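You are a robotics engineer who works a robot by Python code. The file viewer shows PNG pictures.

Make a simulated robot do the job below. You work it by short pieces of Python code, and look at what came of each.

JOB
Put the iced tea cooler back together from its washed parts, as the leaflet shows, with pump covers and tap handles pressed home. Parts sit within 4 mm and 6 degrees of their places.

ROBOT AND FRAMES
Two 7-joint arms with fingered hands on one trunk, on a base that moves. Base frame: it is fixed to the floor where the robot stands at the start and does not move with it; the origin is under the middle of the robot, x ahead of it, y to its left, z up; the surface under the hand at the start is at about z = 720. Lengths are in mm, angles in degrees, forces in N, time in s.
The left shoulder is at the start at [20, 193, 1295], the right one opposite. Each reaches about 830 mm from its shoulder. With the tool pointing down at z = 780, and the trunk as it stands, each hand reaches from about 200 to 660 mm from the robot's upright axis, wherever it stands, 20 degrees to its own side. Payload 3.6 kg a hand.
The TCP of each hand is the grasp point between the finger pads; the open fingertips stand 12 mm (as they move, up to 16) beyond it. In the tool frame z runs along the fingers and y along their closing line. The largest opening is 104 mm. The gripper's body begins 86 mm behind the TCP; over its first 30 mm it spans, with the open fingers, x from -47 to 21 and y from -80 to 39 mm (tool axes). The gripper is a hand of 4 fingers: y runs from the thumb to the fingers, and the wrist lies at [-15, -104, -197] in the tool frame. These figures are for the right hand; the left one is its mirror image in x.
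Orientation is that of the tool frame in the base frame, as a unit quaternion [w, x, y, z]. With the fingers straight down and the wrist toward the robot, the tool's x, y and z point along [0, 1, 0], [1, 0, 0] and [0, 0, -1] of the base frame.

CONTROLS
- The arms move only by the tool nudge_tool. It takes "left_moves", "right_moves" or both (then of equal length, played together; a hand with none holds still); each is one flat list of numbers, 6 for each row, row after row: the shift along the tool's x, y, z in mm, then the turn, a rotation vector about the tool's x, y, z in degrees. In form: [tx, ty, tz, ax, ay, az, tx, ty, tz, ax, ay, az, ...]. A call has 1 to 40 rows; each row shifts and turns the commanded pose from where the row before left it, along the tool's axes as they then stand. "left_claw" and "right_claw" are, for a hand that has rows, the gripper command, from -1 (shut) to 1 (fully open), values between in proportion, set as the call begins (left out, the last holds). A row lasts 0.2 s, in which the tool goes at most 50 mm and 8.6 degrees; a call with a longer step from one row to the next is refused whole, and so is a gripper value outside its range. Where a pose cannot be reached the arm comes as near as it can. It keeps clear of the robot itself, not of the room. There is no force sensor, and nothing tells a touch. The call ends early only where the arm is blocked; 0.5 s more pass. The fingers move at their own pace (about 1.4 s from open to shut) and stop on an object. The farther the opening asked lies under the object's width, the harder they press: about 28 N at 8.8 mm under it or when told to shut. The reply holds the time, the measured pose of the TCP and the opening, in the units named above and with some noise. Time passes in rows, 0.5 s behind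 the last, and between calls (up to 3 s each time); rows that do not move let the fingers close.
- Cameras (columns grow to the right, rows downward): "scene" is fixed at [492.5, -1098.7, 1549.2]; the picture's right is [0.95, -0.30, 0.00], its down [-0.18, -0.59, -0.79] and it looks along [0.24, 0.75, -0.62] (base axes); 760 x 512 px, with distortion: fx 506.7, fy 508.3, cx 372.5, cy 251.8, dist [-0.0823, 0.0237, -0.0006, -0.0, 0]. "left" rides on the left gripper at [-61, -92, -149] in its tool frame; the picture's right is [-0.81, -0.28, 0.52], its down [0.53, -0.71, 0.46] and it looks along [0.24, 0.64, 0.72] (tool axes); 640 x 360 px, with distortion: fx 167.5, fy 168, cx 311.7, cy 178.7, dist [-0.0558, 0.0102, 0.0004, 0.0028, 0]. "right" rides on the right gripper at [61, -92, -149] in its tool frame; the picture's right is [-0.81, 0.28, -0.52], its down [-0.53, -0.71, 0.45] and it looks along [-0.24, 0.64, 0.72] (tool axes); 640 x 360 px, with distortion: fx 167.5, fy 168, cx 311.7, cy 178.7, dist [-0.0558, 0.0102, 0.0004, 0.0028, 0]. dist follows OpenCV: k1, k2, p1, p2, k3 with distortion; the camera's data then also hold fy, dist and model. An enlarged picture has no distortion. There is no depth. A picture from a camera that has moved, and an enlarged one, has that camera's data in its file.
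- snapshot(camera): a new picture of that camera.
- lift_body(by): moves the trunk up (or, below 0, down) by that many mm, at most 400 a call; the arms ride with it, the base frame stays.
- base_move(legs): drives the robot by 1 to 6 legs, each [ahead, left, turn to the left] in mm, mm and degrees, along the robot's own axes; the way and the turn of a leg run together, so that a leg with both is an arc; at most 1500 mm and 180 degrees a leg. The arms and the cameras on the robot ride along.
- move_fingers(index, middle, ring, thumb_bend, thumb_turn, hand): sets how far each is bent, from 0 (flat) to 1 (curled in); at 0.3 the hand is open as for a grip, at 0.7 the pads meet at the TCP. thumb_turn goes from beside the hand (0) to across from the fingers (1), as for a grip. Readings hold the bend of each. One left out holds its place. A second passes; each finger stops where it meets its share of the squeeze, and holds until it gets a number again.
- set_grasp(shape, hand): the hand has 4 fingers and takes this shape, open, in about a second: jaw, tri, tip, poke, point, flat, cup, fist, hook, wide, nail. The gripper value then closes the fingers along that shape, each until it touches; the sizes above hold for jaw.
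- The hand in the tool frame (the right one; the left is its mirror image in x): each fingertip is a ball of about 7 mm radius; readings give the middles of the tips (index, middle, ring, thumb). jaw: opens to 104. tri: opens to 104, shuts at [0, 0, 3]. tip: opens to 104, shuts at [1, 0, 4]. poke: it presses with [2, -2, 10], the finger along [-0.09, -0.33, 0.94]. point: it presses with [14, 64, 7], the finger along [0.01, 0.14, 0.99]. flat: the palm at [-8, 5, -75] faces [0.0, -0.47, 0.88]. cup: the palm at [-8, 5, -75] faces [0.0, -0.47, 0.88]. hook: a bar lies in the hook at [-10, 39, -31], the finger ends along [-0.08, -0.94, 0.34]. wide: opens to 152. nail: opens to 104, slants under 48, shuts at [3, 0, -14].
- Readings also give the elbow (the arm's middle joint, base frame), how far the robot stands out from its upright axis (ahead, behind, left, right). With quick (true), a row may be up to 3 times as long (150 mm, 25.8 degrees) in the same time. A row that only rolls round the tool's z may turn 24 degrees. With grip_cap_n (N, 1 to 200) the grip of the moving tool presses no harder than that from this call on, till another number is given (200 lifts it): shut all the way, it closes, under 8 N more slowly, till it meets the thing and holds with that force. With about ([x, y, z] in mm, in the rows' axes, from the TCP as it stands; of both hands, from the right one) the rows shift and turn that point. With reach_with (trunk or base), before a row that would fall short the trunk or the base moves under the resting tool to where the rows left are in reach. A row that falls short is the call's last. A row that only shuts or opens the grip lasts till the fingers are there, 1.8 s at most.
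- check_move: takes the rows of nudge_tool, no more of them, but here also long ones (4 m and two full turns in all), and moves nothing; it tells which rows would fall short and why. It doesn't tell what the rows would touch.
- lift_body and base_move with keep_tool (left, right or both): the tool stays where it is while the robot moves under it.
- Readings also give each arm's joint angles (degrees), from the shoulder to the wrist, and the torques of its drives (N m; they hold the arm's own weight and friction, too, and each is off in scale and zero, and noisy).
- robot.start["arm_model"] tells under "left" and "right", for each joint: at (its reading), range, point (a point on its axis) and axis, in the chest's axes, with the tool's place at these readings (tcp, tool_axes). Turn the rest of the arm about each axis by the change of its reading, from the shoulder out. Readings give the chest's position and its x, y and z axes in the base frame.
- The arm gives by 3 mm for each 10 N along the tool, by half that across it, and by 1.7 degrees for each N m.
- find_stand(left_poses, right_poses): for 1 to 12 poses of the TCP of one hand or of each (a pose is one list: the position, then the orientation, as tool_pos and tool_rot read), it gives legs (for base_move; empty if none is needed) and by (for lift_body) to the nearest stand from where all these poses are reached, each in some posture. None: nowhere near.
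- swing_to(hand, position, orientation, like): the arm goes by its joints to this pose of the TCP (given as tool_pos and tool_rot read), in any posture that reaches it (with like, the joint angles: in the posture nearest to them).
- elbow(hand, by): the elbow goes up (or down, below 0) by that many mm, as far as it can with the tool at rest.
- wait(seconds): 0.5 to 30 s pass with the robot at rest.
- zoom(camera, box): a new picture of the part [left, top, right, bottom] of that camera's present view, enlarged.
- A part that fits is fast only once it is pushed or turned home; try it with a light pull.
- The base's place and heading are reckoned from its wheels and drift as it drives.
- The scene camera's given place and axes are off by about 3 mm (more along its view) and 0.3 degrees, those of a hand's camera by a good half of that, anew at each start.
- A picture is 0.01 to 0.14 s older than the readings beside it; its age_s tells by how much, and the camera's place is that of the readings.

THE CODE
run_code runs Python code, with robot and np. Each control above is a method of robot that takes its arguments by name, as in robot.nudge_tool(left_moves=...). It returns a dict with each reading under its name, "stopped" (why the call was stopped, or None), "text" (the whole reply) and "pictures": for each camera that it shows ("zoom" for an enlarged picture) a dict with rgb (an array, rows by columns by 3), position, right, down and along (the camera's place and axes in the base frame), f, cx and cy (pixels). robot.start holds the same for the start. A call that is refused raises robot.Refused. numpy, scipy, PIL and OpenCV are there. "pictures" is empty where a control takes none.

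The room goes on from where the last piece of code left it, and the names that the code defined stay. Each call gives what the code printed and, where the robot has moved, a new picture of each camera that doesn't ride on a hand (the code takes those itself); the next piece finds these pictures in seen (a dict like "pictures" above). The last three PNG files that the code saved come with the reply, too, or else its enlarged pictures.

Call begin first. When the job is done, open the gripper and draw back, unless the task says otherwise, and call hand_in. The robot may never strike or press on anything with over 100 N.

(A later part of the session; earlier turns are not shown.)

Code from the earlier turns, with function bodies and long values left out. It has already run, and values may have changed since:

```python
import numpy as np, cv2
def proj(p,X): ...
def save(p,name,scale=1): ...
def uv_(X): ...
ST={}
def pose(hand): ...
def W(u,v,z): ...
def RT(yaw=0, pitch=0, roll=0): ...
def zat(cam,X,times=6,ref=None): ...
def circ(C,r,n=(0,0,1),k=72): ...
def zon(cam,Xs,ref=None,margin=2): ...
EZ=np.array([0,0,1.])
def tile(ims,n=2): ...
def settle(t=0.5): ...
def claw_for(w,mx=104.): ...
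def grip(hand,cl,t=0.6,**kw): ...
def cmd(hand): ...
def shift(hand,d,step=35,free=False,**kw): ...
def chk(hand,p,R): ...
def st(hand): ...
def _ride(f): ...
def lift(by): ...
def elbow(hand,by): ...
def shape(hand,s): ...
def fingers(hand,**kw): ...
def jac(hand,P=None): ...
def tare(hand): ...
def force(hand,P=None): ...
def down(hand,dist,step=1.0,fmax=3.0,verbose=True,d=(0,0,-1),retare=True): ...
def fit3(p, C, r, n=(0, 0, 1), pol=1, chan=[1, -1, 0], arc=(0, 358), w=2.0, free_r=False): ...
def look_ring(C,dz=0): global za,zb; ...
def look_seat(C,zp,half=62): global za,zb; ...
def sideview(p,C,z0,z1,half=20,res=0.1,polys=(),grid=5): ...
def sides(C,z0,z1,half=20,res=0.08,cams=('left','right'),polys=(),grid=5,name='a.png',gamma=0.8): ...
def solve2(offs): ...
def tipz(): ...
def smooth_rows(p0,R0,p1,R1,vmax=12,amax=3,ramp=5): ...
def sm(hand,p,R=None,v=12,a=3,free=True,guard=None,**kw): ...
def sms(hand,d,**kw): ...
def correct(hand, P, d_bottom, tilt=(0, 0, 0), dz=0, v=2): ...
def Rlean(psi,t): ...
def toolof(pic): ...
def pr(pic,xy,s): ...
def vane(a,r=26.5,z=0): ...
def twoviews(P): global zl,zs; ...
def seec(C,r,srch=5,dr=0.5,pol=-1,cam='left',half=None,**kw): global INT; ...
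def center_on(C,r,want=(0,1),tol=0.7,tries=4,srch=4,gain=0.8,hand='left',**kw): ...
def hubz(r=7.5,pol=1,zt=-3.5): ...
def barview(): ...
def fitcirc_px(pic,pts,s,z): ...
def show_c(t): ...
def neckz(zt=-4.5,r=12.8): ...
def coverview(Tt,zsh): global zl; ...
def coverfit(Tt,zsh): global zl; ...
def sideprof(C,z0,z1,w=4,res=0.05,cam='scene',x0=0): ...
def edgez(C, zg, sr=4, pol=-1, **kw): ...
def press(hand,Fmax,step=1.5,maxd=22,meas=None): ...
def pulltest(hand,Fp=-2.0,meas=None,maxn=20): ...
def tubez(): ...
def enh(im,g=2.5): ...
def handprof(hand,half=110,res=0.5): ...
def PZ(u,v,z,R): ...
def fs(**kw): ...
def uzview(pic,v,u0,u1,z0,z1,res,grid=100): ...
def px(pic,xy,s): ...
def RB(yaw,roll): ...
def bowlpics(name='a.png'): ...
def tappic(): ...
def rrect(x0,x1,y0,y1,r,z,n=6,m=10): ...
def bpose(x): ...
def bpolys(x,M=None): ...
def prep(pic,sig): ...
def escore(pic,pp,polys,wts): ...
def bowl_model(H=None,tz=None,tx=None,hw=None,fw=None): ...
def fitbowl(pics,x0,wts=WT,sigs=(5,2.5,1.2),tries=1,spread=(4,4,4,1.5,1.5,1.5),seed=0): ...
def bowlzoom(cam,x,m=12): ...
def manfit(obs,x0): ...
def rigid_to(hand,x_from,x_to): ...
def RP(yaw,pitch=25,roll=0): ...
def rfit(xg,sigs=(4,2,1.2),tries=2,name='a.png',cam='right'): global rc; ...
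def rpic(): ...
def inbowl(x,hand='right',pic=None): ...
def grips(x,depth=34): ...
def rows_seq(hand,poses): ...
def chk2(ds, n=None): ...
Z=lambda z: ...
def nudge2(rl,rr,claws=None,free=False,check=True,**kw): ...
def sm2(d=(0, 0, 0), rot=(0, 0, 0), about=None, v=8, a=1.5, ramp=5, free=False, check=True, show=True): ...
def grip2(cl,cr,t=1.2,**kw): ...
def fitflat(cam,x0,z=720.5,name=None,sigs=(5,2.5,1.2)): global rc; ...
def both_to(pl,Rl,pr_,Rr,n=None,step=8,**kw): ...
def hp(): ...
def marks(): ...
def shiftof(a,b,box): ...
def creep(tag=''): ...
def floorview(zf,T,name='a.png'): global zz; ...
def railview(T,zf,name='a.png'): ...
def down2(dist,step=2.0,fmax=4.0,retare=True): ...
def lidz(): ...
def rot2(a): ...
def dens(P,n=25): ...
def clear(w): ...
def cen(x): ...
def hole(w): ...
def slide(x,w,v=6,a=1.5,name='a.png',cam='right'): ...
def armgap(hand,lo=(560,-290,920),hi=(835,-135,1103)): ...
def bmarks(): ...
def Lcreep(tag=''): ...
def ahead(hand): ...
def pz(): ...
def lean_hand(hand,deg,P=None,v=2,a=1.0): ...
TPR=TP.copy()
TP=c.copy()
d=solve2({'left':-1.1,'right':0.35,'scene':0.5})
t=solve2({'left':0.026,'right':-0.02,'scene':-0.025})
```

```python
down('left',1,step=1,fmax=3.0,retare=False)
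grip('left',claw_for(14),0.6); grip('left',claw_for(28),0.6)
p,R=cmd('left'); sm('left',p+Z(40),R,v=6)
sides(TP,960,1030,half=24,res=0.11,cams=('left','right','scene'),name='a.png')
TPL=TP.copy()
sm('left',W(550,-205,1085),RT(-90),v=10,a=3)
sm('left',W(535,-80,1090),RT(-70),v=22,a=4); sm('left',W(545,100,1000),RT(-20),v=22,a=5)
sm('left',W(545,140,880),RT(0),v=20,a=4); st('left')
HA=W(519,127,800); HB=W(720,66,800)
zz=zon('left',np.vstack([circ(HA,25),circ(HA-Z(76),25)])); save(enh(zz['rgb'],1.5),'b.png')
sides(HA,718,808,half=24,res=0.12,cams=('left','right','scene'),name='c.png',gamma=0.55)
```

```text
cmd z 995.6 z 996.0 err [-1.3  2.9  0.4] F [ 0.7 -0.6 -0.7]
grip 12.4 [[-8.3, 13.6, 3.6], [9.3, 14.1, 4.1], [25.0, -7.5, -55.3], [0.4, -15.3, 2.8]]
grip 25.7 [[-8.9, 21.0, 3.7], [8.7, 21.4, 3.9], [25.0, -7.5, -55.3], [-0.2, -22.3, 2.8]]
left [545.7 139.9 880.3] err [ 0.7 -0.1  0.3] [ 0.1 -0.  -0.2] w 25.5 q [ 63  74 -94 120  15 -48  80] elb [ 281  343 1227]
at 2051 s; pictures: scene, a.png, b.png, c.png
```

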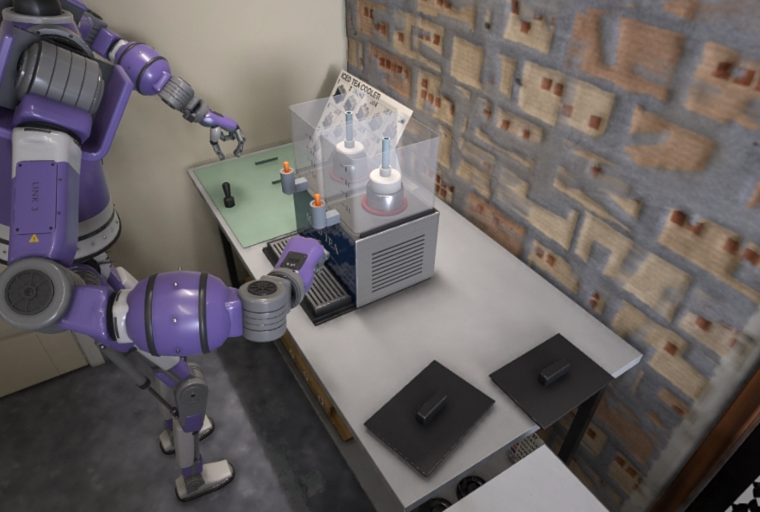

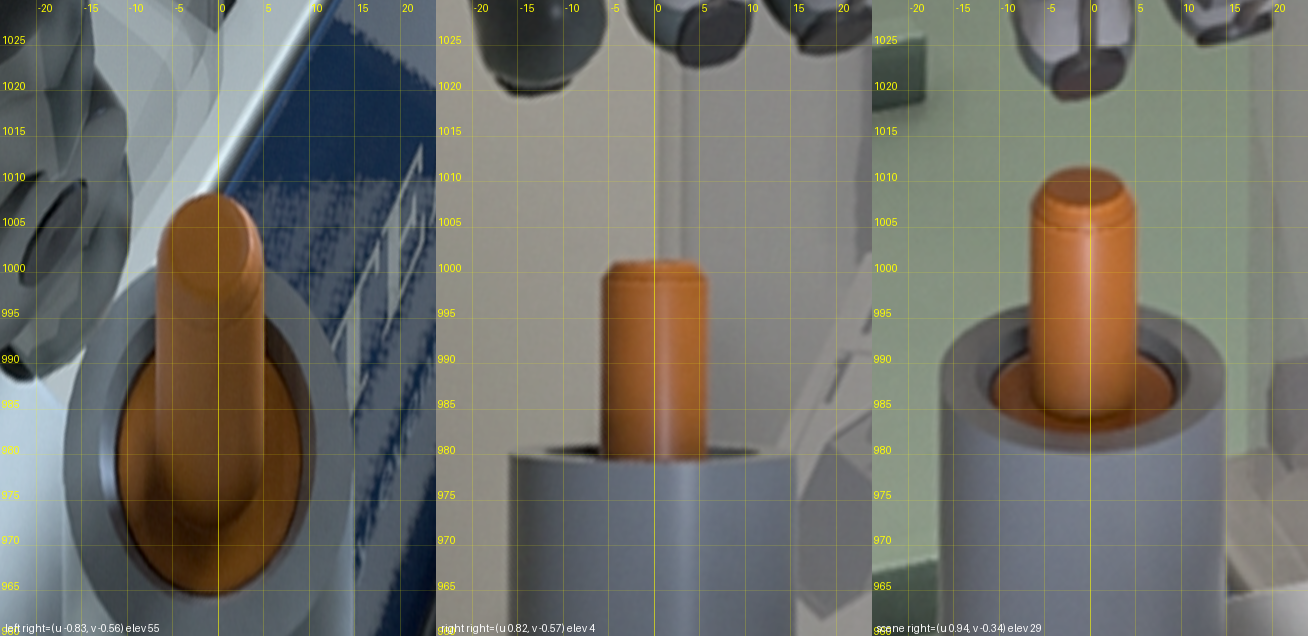

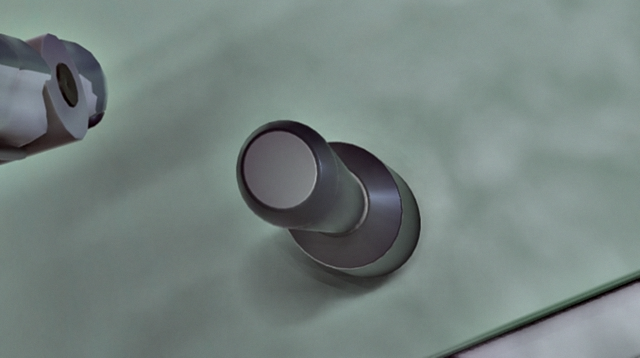

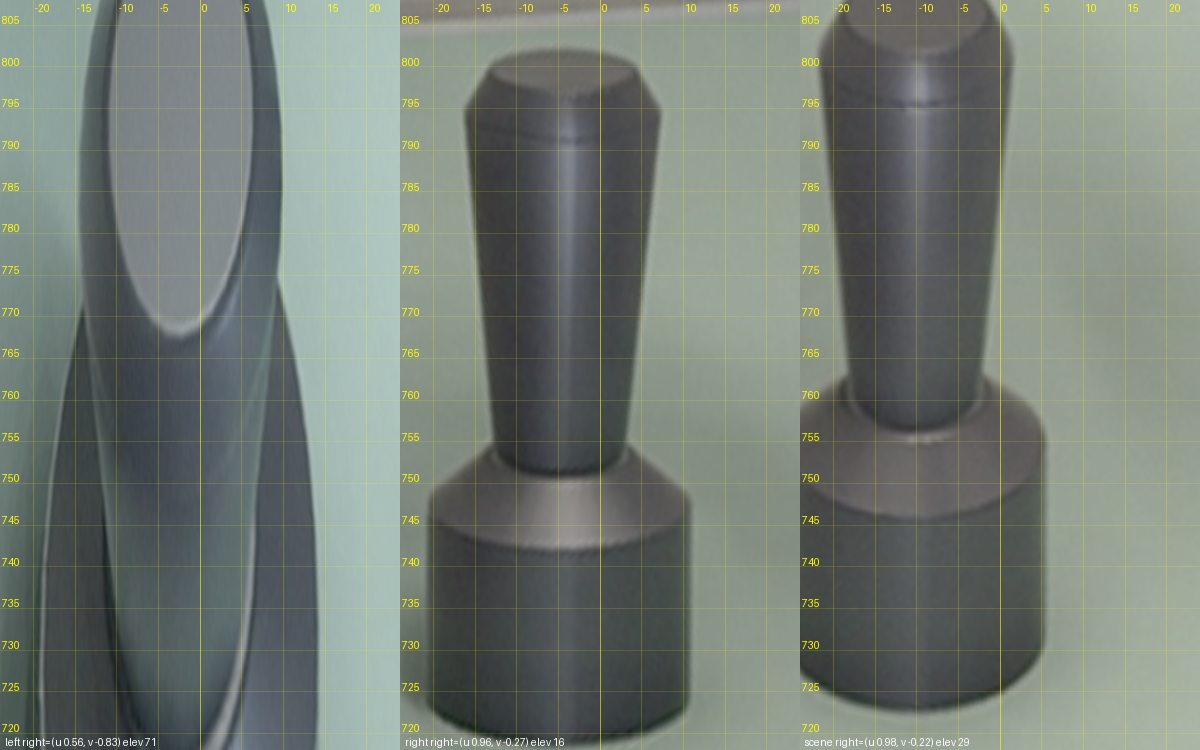

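```python
d=solve2({'left':-2.4,'right':-4.6}); HA=HA+d; print(uv_(HA))
grip('left',claw_for(44),0.6,grip_cap_n=9)
Rk=RT(0)
sm('left',HA+Z(25),Rk,v=10)
c,im=center_on(HA,8.7,want=(0.2,1.0),tol=0.8,tries=3,srch=4,hand='left',pol=-1,dr=0.5,half=24)
p,R=cmd('left'); sm('left',np.r_[p[:2],803],R,v=5)
c,im2=center_on(c,8.7,want=(0.2,1.0),tol=0.7,tries=3,srch=3,hand='left',pol=-1,dr=0.5,half=24)
save(tile([im,im2],2),'a.png'); st('left')
```

```text
[514.1 126.6 800. ]
grip 40.9 [[-8.9, 29.1, 3.5], [9.8, 28.8, 4.5], [25.0, -7.5, -55.3], [0.7, -29.5, 3.7]]
seen [516.3 127.5 800. ] 8.44 0.51 in tool [-0.7  3.5 24. ]
seen [516.5 127.7 800. ] 8.44 0.55 in tool [-0.7  1.7 24.4]
seen [516.8 126.5 800. ] 8.51 0.53 in tool [ 0.2  2.  25.3]
seen [516.4 126.5 800. ] 8.47 0.52 in tool [ 0.5  0.9 24.2]
seen [516.9 127.4 800. ] 8.51 0.31 in tool [2.5 1.4 2.9]
seen [516.2 128.7 800. ] 8.45 0.36 in tool [0.  0.6 1.5]
left [517.5 127.7 802.3] err [-0.2  0.7 -0.7] [ 0.2  0.1 -0.2] w 41.2 q [ 53  67 -97 113  -1 -46  93] elb [ 291  330 1185]
at 2059 s; pictures: scene, a.png
```

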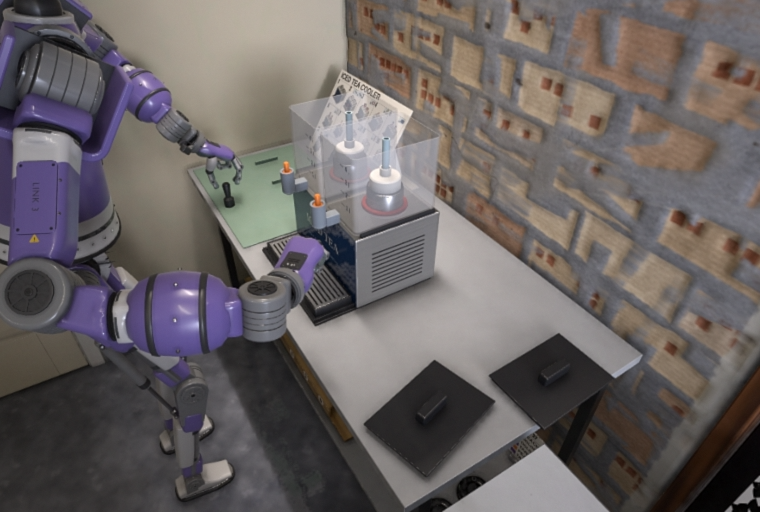

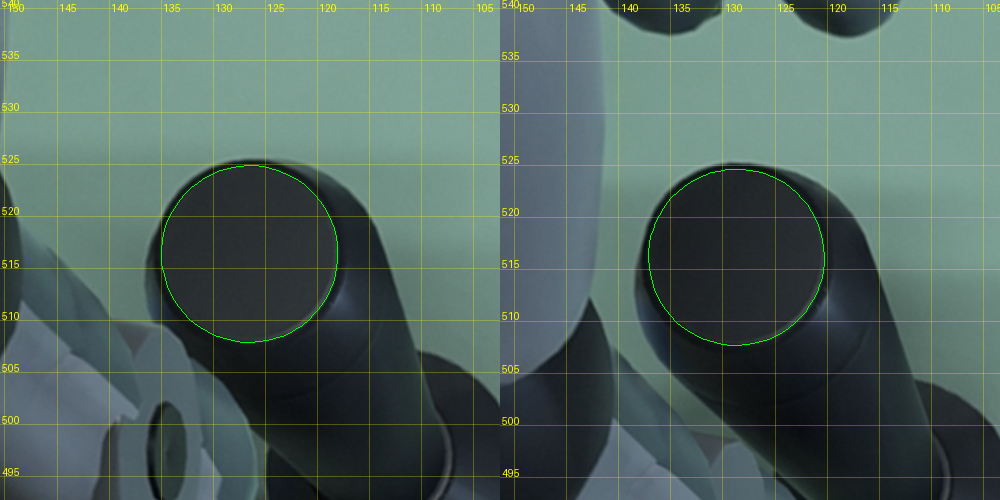

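```python
HA=np.r_[c[:2],800]
p,R=cmd('left'); sm('left',np.r_[p[:2],783],R,v=3); st('left')
grip('left',claw_for(28),0.6,grip_cap_n=9); grip('left',-1,1.4,grip_cap_n=9)
def hz(): return enh(zat('left',pose('left')[0]-[0,0,22],4.0)['rgb'],1.3)[:,140:500]
i0=hz()
p,R=cmd('left'); sm('left',p+Z(6),R,v=2); settle(1.0); st('left'); i1=hz()
sides(HA,718,815,half=26,res=0.13,cams=('left','right','scene'),name='c.png',gamma=0.55)
settle(2.0); i2=hz(); save(tile([i0,i1,i2],3),'a.png'); print(ST['left_gripper_width'],ST['left_fingertips'])
```

```text
left [517.7 129.4 781.5] err [ 0.   2.2 -1.4] [ 0.1  0.1 -0.2] w 41.2 q [ 51  65 -96 109  -4 -44  95] elb [ 292  321 1171]
grip 29.2 [[-9.5, 20.0, 3.4], [9.2, 20.8, 3.5], [25.7, -7.0, -55.0], [-0.2, -21.3, 2.8]]
grip 15.3 [[-9.1, 14.3, 4.1], [9.2, 13.2, 2.8], [24.9, -4.4, -66.0], [-0.6, -15.0, 3.0]]
left [517.9 128.6 787.2] err [ 0.2  1.3 -1.5] [ 0.1  0.1 -0.2] w 15.2 q [ 51  65 -96 110  -3 -45  95] elb [ 292  324 1177]
16.4 [[-9.1, 14.3, 4.1], [9.2, 13.2, 2.8], [24.9, -4.4, -66.0], [0.4, -14.8, 2.3]]
at 2071 s; pictures: scene, c.png, a.png
```

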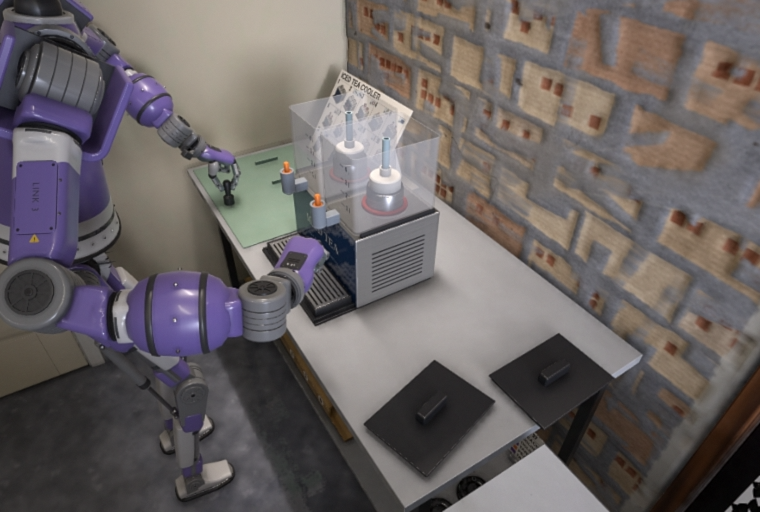

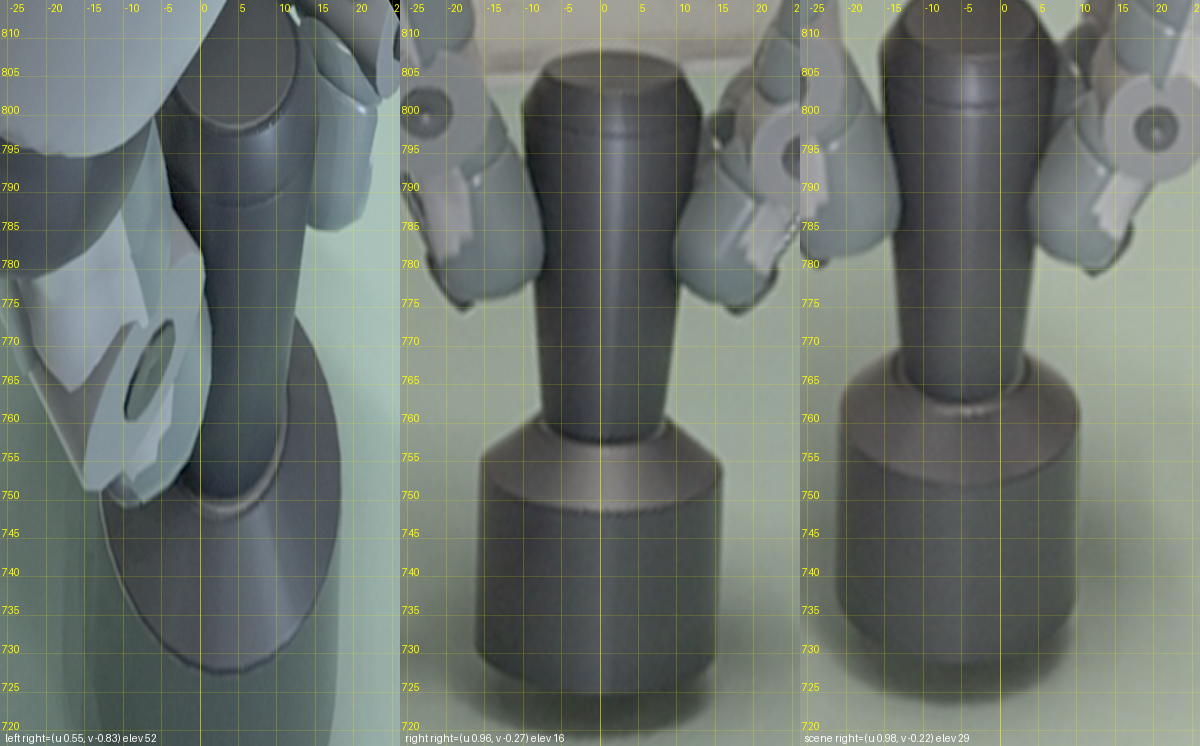

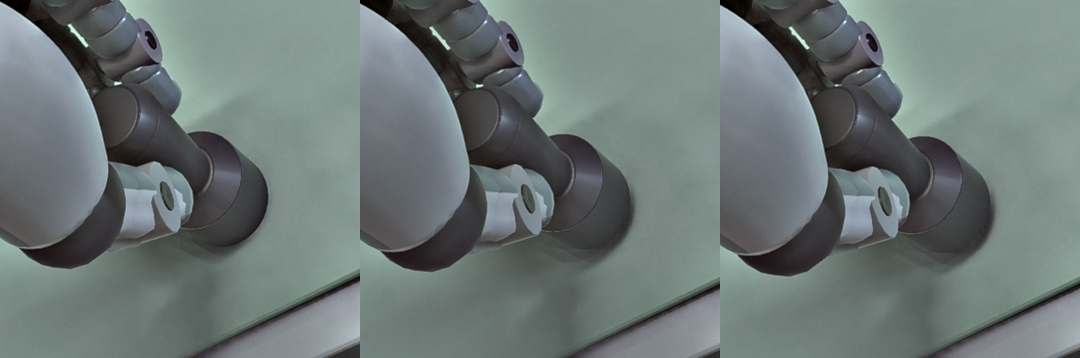

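```python
p,R=cmd('left'); sm('left',p+W(20,0,130),R,v=10); ims=[hz()]
for p_,R_ in [(W(545,60,1050),RT(-35)),(W(535,-120,1100),RT(-75)),(W(555,-369,1100),RT(-90))]:
    t=chk('left',p_,R_); assert 'every row' in t,t
    sm('left',p_,R_,v=13,a=3); st('left'); ims.append(hz())
save(tile(ims,4),'c.png'); print(ST['left_gripper_width'],ST['left_fingertips'])
TP=TPR+W(0,1,0)
sm('left',np.r_[TP[:2],1074],RT(-90),v=5); st('left')
sides(TP,965,1075,half=24,res=0.125,cams=('left','right','scene'),name='a.png',gamma=0.6)
```

```text
left [ 545.1   58.6 1050.6] err [ 0.1 -1.3  0.6] [ 0.2 -0.2  0.1] w 13.6 q [ 87  78 -86 133  65 -51  27] elb [ 285  351 1277]
left [ 536.8 -118.7 1097.5] err [ 1.7  1.2 -2.3] [-0.   0.1 -0. ] w 14.2 q [ 96  46 -84 123  87 -57   2] elb [ 429  257 1278]
left [ 556.2 -368.5 1098.6] err [ 1.1  0.4 -1.3] [ 0.1 -0.2  0.2] w 14.4 q [ 96  -1 -84  81  90 -58  -9] elb [ 500   17 1273]
14.4 [[-9.2, 14.0, 4.1], [9.2, 12.4, 2.9], [24.9, -4.4, -66.0], [1.1, -14.3, 3.1]]
left [ 574.4 -372.1 1073.7] err [ 0.2 -0.2 -0.3] [-0.  -0.2  0.2] w 14.4 q [ 94  -3 -86  75  90 -57 -15] elb [ 501    8 1259]
at 2091 s; pictures: scene, c.png, a.png
```

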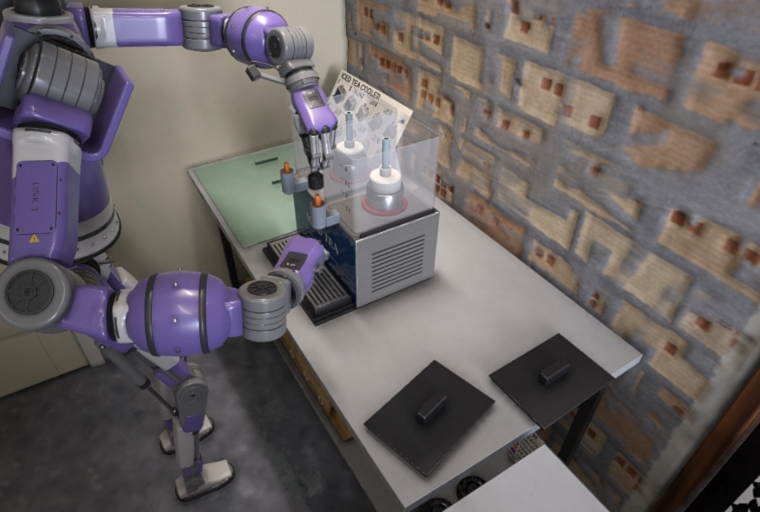

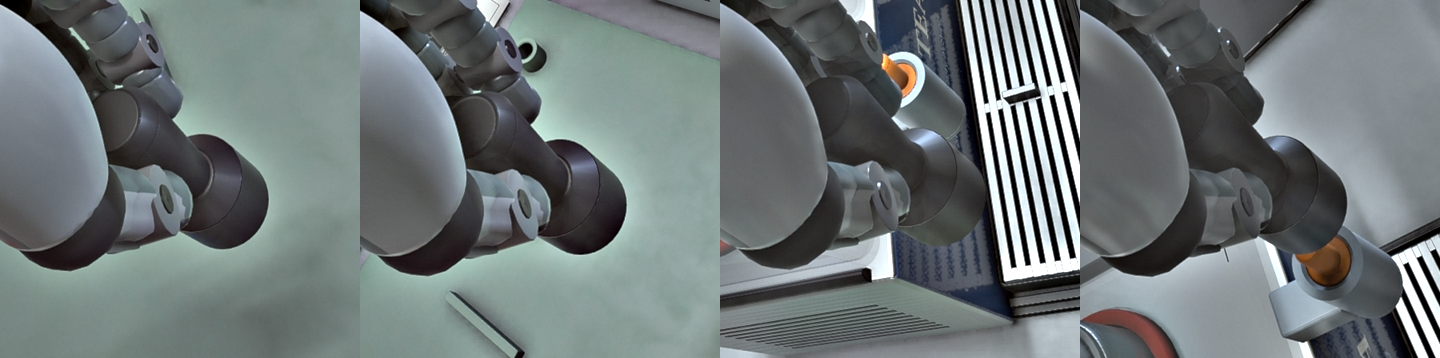

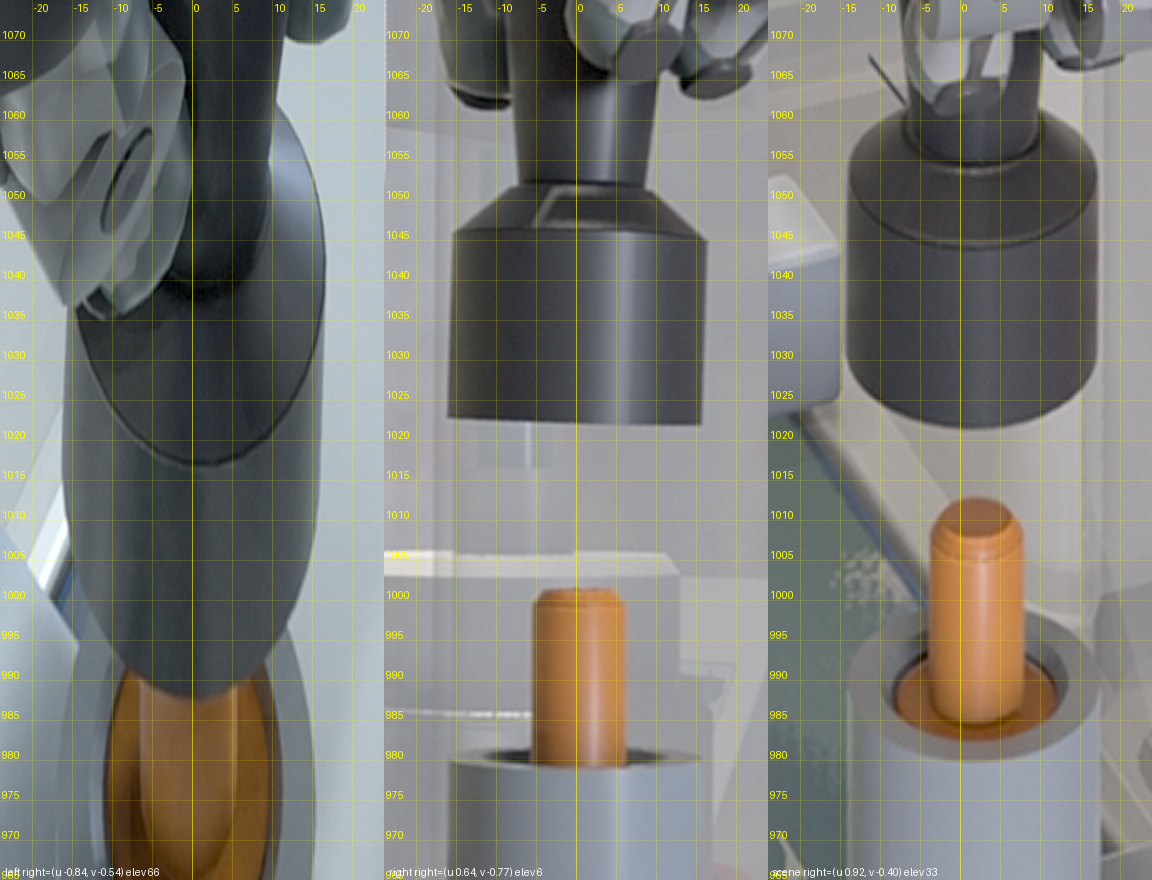

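```python
d=solve2({'left':0.3,'right':-0.7,'scene':-0.75}); t=solve2({'left':0.03,'right':0.03,'scene':0.01}); print(uv_(d),uv_(t*100))
correct('left',np.r_[TP[:2],1022.4],d,t,dz=-18,v=3); st('left')
sides(TP,965,1060,half=24,res=0.11,cams=('left','right','scene'),name='a.png',gamma=0.6)
```

```text
[-0.6  0.4  0. ] [-0.8 -4.5  0. ]
left [ 575.5 -368.7 1055.7] err [ 0.3  1.2 -0.2] [ 0.  -0.1  0.2] w 14.4 q [ 91  -1 -86  77  89 -54 -16] elb [ 496   19 1243]
at 2093 s; pictures: scene, a.png
```

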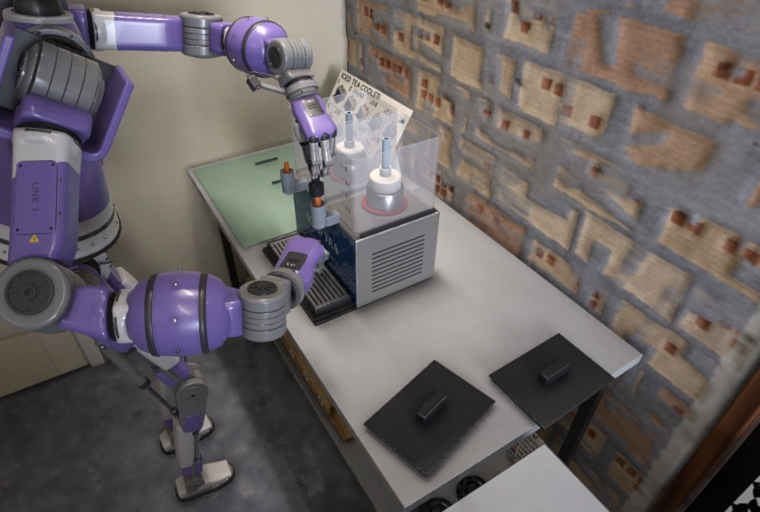

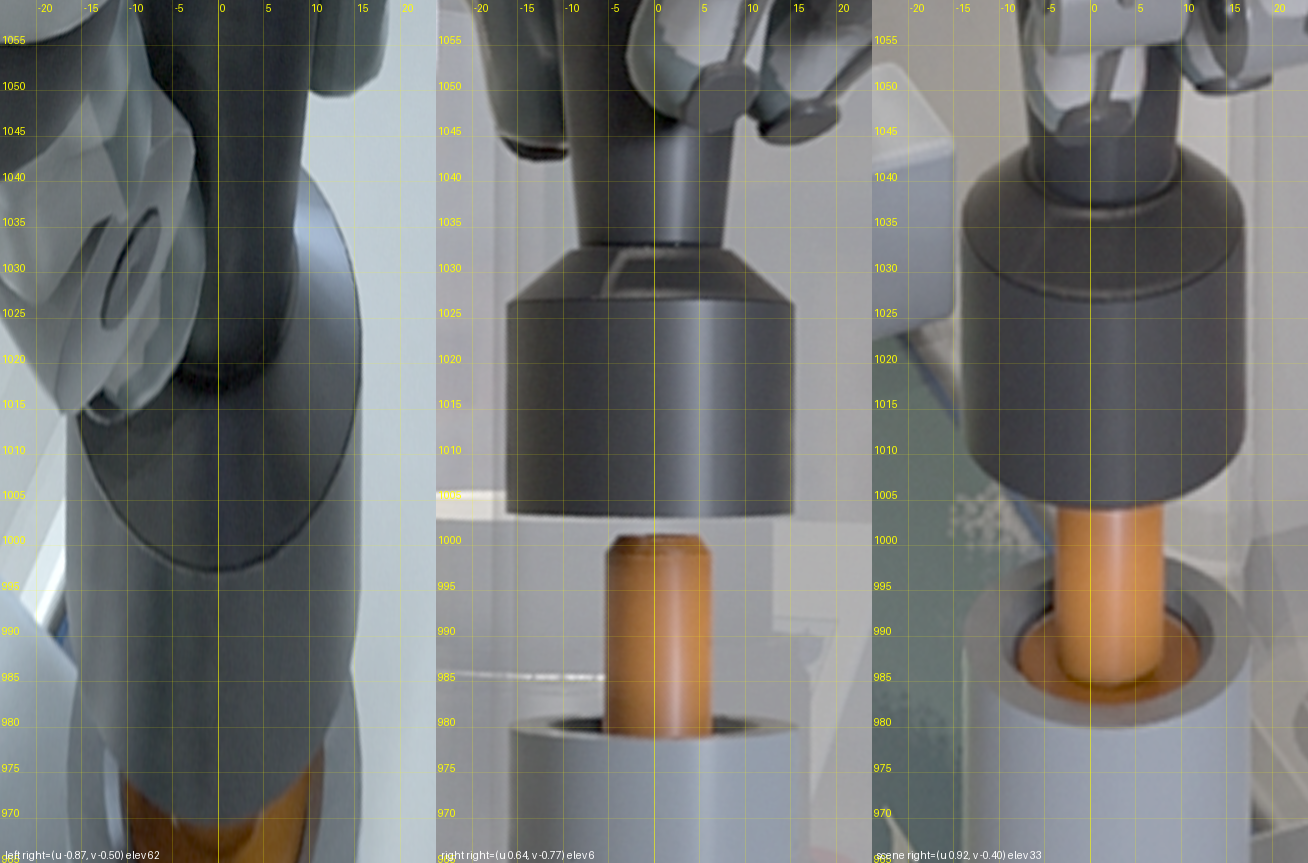

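```python
d=solve2({'left':-0.4,'right':-0.9,'scene':-0.7}); print(uv_(d))
shift('left',-d,step=0.6,check=False)
def hmeas(show=False):
    zz=zon('right',np.vstack([circ(np.r_[TP[:2],968],20),circ(np.r_[TP[:2],1035],20)]))
    cam=zz['position']; dv=np.r_[(TP-cam)[:2],0]; dv/=np.linalg.norm(dv); rg=np.cross(dv,EZ)
    zs=np.arange(970,1034,0.1); out=[]
    for ss in (np.arange(-14,-9,0.5),np.arange(9,14,0.5)):
        P=np.array([np.r_[TP[:2],0]+rg*s+Z(z) for z in zs for s in ss]); q=proj(zz,P).astype(np.float32)
        g=cv2.remap(zz['rgb'].astype(np.float32).mean(2),q[:,0].reshape(len(zs),-1),q[:,1].reshape(len(zs),-1),cv2.INTER_LINEAR).mean(1)
        gr=np.gradient(cv2.GaussianBlur(g[:,None],(0,0),2)[:,0]); m=(zs>979)&(zs<1008); k=np.where(m,-gr,-1e9).argmax(); out.append(round(zs[k],1))
    return out
print(hmeas())
tare('left')
for k in range(10):
    shift('left',Z(-2),step=1,check=False); F=force('left'); print('cmd %.1f z %.1f'%(cmd('left')[0][2],pose('left')[0][2]),uv_(F),hmeas(),ST['left_gripper_width'])
    if F[2]>3: break
sides(TP,965,1050,half=24,res=0.11,cams=('left','right','scene'),name='a.png',gamma=0.6)
```

```text
[-0.2  1.1  0. ]
[np.float64(1003.2), np.float64(1003.0)]
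cmd 1053.9 z 1053.8 [0. 0. 0.] [np.float64(1001.2), np.float64(1001.0)] 14.4
cmd 1051.9 z 1051.2 [-0.   0.2 -0.2] [np.float64(998.9), np.float64(998.7)] 14.4
cmd 1049.9 z 1049.1 [-0.1  0.3  0.2] [np.float64(997.5), np.float64(997.3)] 14.4
cmd 1047.9 z 1045.8 [ 0.4 -0.3 -0.3] [np.float64(994.1), np.float64(993.9)] 14.4
cmd 1045.9 z 1043.1 [0.1 0.3 0.2] [np.float64(991.5), np.float64(991.3)] 14.4
cmd 1043.9 z 1041.8 [0.1 0.6 0.5] [np.float64(989.6), np.float64(989.2)] 14.4
cmd 1041.9 z 1040.6 [ 0.2  0.2 -0. ] [np.float64(988.7), np.float64(988.3)] 14.1
cmd 1039.9 z 1038.6 [ 0.2 -0.2 -0.4] [np.float64(986.1), np.float64(985.9)] 14.1
cmd 1037.9 z 1037.2 [0.2 0.2 0.1] [np.float64(983.8), np.float64(983.5)] 14.1
cmd 1035.9 z 1035.1 [-0.   0.6  0.8] [np.float64(982.6), np.float64(982.2)] 14.1
at 2102 s; pictures: scene, a.png
```

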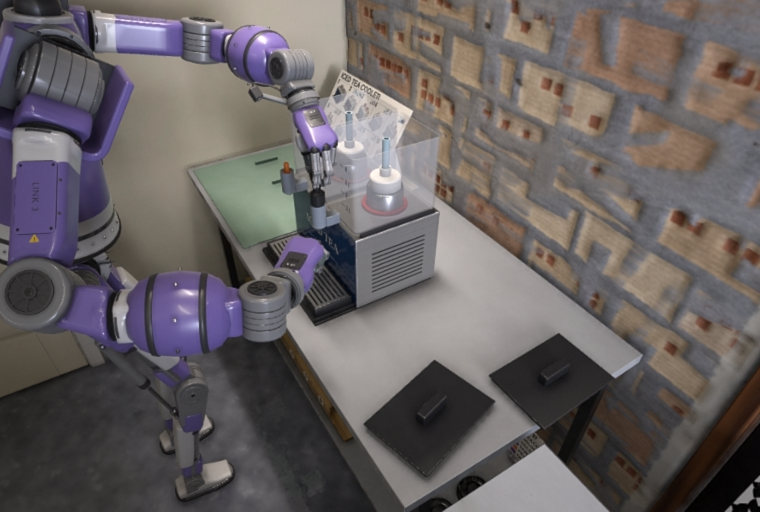

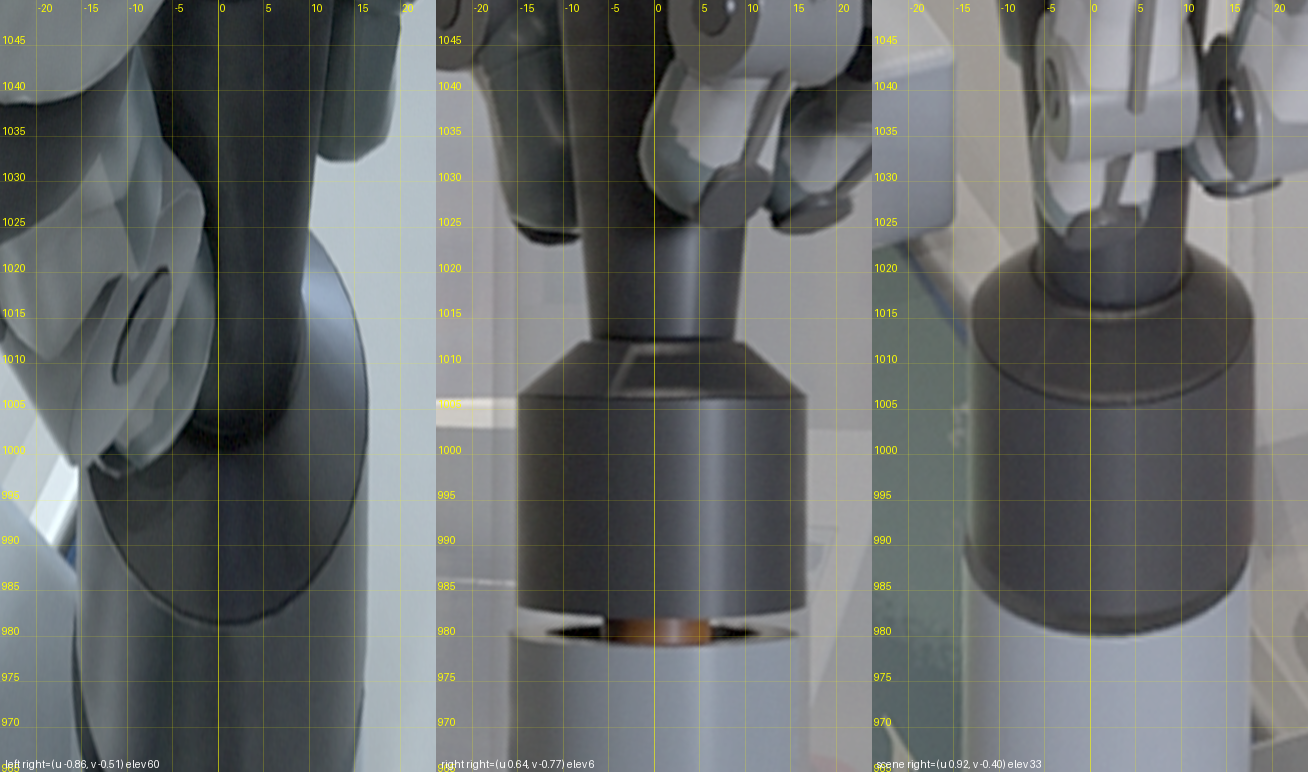

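```python
def hgap():
    zz=zon('right',np.vstack([circ(np.r_[TP[:2],974],19),circ(np.r_[TP[:2],990],19)]))
    zz['rgb']=(255*(zz['rgb']/255.)**0.6).astype(np.uint8)
    im,rg=sideview(zz,TP,974,990,19,0.09,(),2); return im
ims=[]
for k in range(12):
    shift('left',Z(-1),step=0.5,check=False); F=force('left'); print('cmd %.1f z %.1f'%(cmd('left')[0][2],pose('left')[0][2]),uv_(F),np.array(hmeas()),ST['left_gripper_width']); ims.append(hgap())
    if F[2]>6.5: break
save(tile(ims,3),'a.png')
```

```text
cmd 1034.9 z 1032.9 [ 0.6 -0.5 -0.6] [981.2 979.2] 14.1
cmd 1033.9 z 1031.8 [0.1 0.3 0.1] [980.1 979.2] 14.1
cmd 1032.9 z 1031.8 [ 0.3 -0.1 -0.6] [979.2 979.1] 14.6
cmd 1031.9 z 1032.0 [0.6 1.  2.4] [979.5 979. ] 14.9
cmd 1030.9 z 1031.9 [0.8 0.7 2.3] [979.4 979. ] 14.8
cmd 1029.9 z 1031.3 [0.3 1.9 6.2] [979.6 979. ] 14.8
cmd 1028.9 z 1031.3 [0.7 1.5 5.9] [979.6 979. ] 14.9
cmd 1027.9 z 1031.2 [0.5 2.2 7.9] [979.4 979. ] 15.0
at 2107 s; pictures: scene, a.png
```

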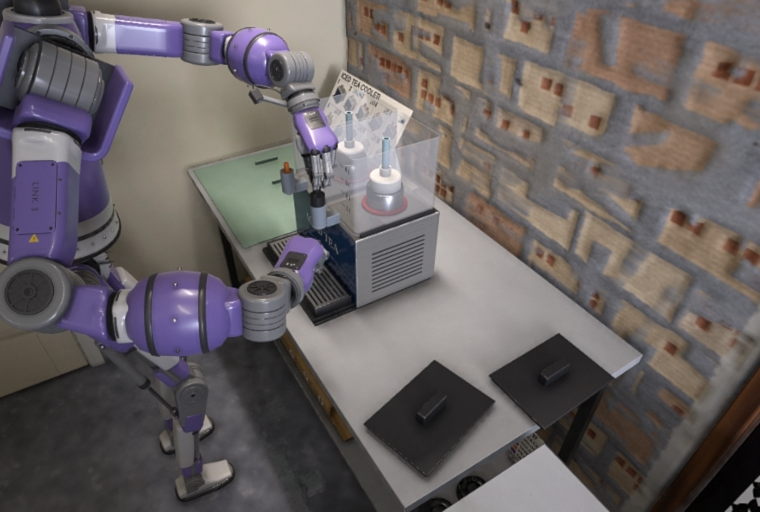

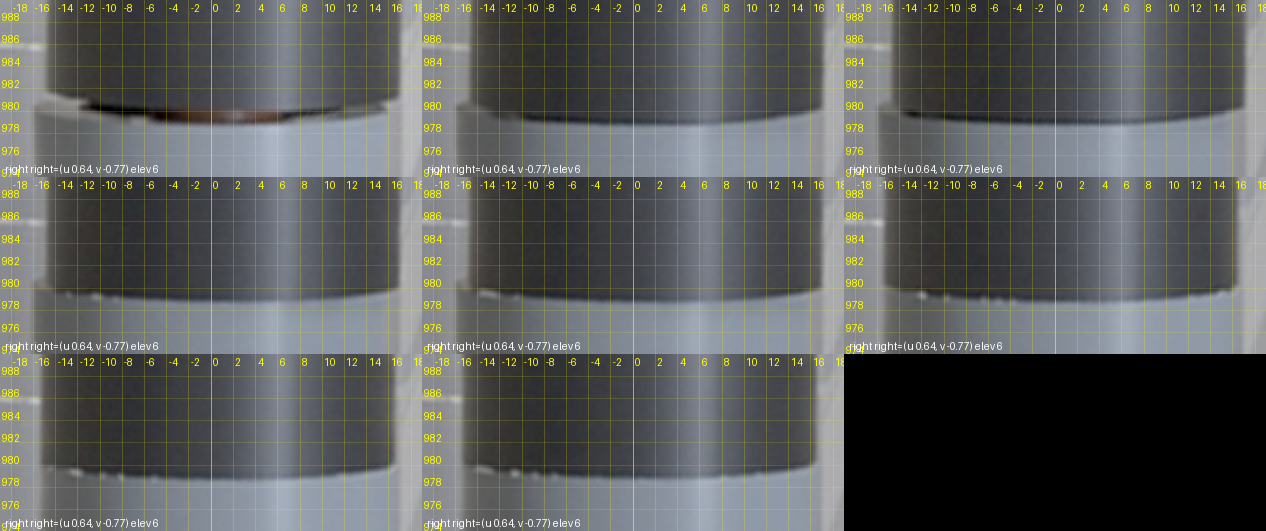

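```python
ims=[]
for k in range(12):
    F=force('left'); s=1.0 if F[2]>2 else 0.6
    shift('left',Z(s),step=s/2,check=False); F=force('left'); h=hmeas(); print('cmd %.1f z %.1f'%(cmd('left')[0][2],pose('left')[0][2]),uv_(F),np.array(h),ST['left_gripper_width']); ims.append(hgap())
    if F[2]<-2.0 or max(h)>980.6: break
save(tile(ims,3),'a.png')
```

```text
cmd 1028.9 z 1031.2 [-0.4  2.   6.4] [979.4 979.2] 15.0
cmd 1029.9 z 1031.5 [-0.2  1.   4. ] [979.6 979. ] 14.1
cmd 1030.9 z 1031.6 [-0.3  0.6  2.2] [979.4 979. ] 14.4
cmd 1031.9 z 1031.8 [-0.5 -0.5  2.4] [979.4 979. ] 14.0
cmd 1032.9 z 1031.5 [-0.8 -1.2  0.6] [979.4 979.1] 13.9
cmd 1033.5 z 1031.5 [0.3 0.2 0.3] [979.7 979. ] 13.6
cmd 1034.1 z 1033.0 [ 0.6  0.2 -1.9] [979.6 979. ] 13.4
cmd 1034.7 z 1033.4 [ 0.7 -0.2 -3.2] [980.3 979.7] 13.3
at 2112 s; pictures: scene, a.png
```

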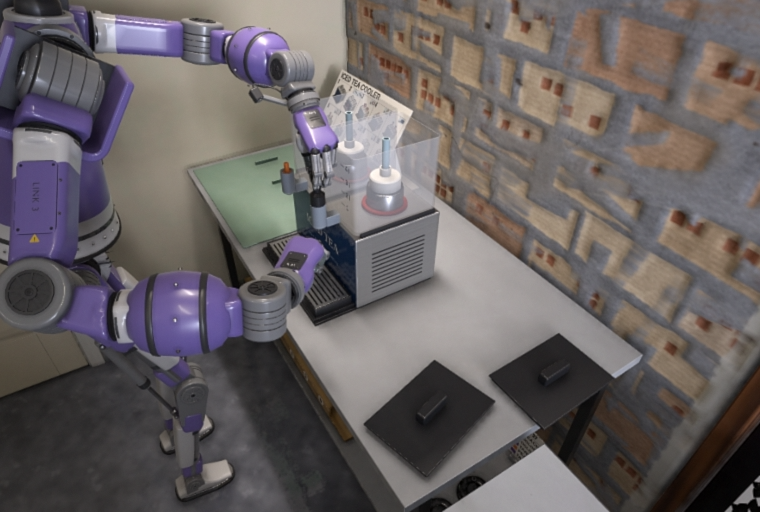

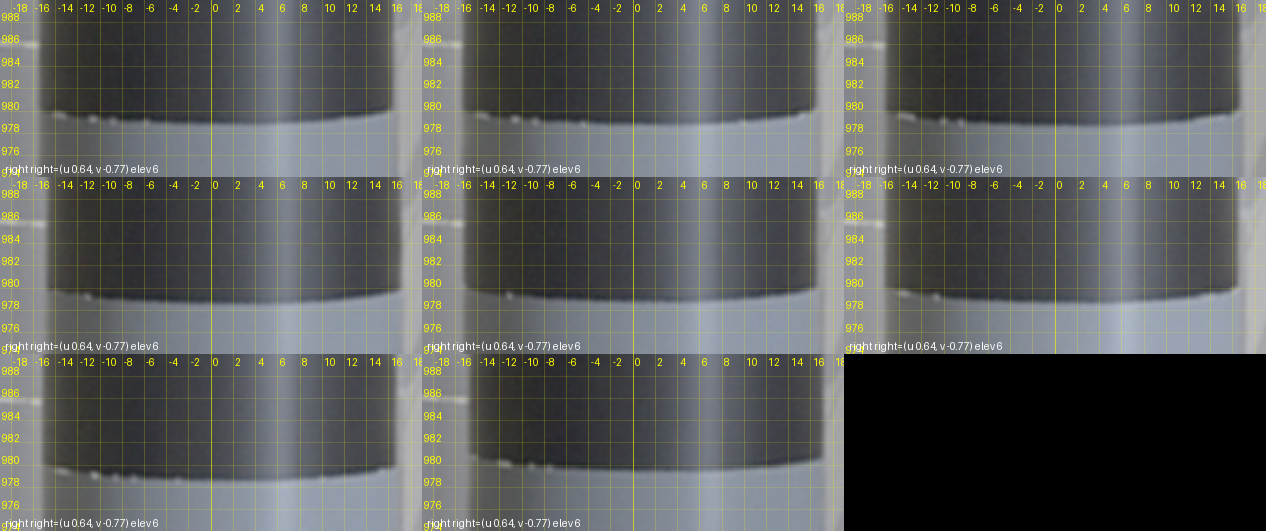

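```python
for k in range(6):
    shift('left',Z(-0.8),step=0.4,check=False); F=force('left'); print('cmd %.1f z %.1f'%(cmd('left')[0][2],pose('left')[0][2]),uv_(F),np.array(hmeas()))
    if F[2]>3.5: break
shift('left',Z(1.0),step=0.5,check=False)
grip('left',claw_for(26),0.6); grip('left',claw_for(44),0.6)
p,R=cmd('left'); sm('left',p+Z(55),R,v=6)
sides(TP,960,1070,half=24,res=0.14,cams=('left','right','scene'),name='a.png',gamma=0.6)
```

```text
cmd 1033.9 z 1031.8 [-0.4  0.6 -0.7] [979.5 979. ]
cmd 1033.1 z 1031.7 [-0.1 -0.4 -0.8] [979.4 979. ]
cmd 1032.3 z 1031.3 [ 0.4 -0.8  0.9] [ 979.  1002.3]
cmd 1031.5 z 1031.3 [-1.6 -0.9  2.1] [979.4 979. ]
cmd 1030.7 z 1030.9 [-0.6 -0.4  4. ] [979.4 979. ]
grip 26.6 [[-8.6, 18.8, 3.4], [8.9, 20.0, 2.8], [25.3, -7.3, -55.9], [-0.2, -21.6, 3.3]]
grip 42.7 [[-9.2, 29.3, 3.9], [8.5, 29.0, 3.1], [25.3, -7.3, -55.9], [0.1, -30.2, 2.5]]
at 2122 s; pictures: scene, a.png
```

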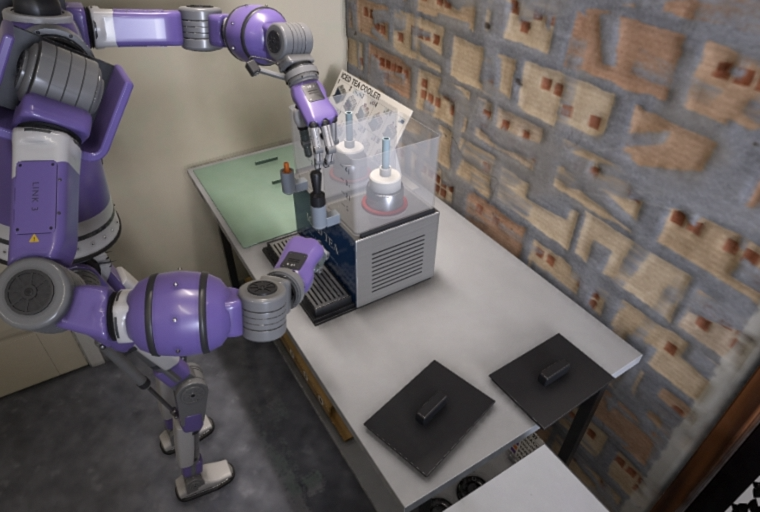

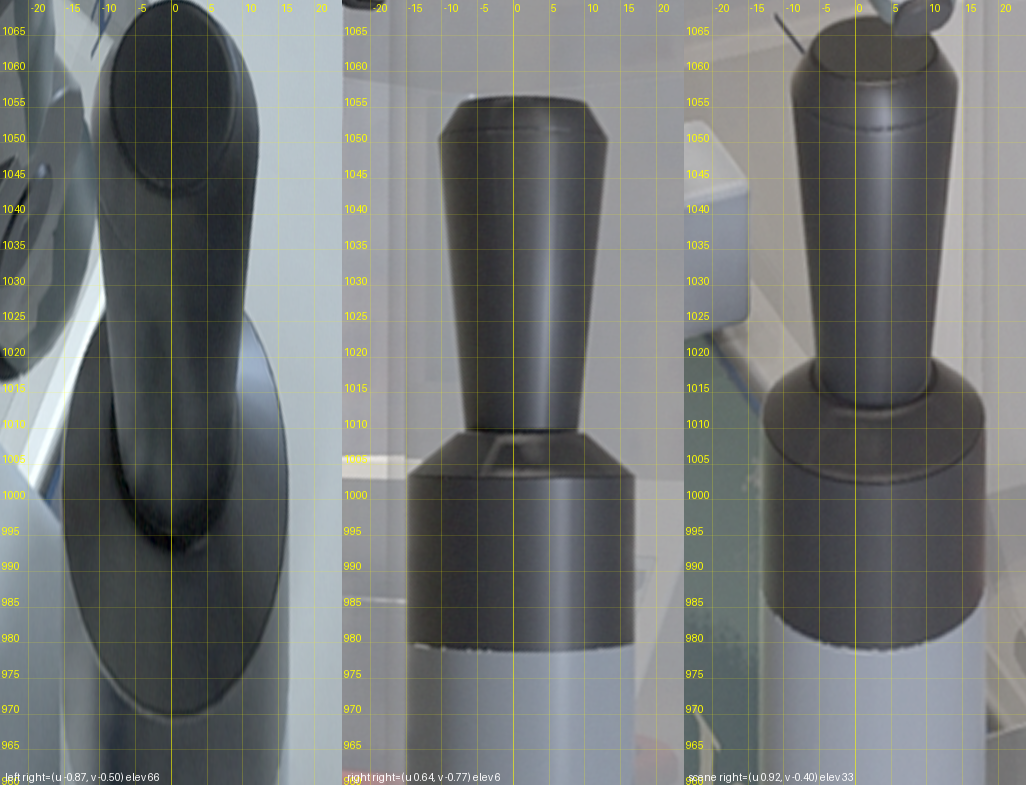

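```python
TPR=TP.copy()
sm('left',W(550,-369,1100),RT(-90),v=10,a=3)
sm('left',W(535,-120,1100),RT(-75),v=22,a=4); sm('left',W(545,80,1030),RT(-25),v=22,a=5)
HB=W(718,66,800); Rk=RT(0)
print(chk('left',HB+Z(-17),Rk)[:100])
sm('left',W(690,70,900),Rk,v=18,a=4); sm('left',HB+Z(40),Rk,v=10); st('left')
c,im=center_on(HB,8.5,want=(0.2,1.0),tol=1.0,tries=3,srch=7,hand='left',pol=-1,dr=0.4,half=26)
save(im,'a.png')
```

```text
every row is in reach
left fingertips at the last pose, as now bent (base frame): [[713.0, 230.0, 77
left [718.9  66.7 838.6] err [ 0.9  0.7 -1.3] [ 0.2  0.3 -0.1] w 42.8 q [ 69  41 -90  80  33 -43  64] elb [ 408  237 1164]
seen [716.4  63.1 800. ] 8.46 0.7 in tool [-2.  -0.7 38. ]
seen [717.3  63.4 800. ] 8.51 0.66 in tool [-0.6  1.4 39.9]
at 2138 s; pictures: scene, a.png
```

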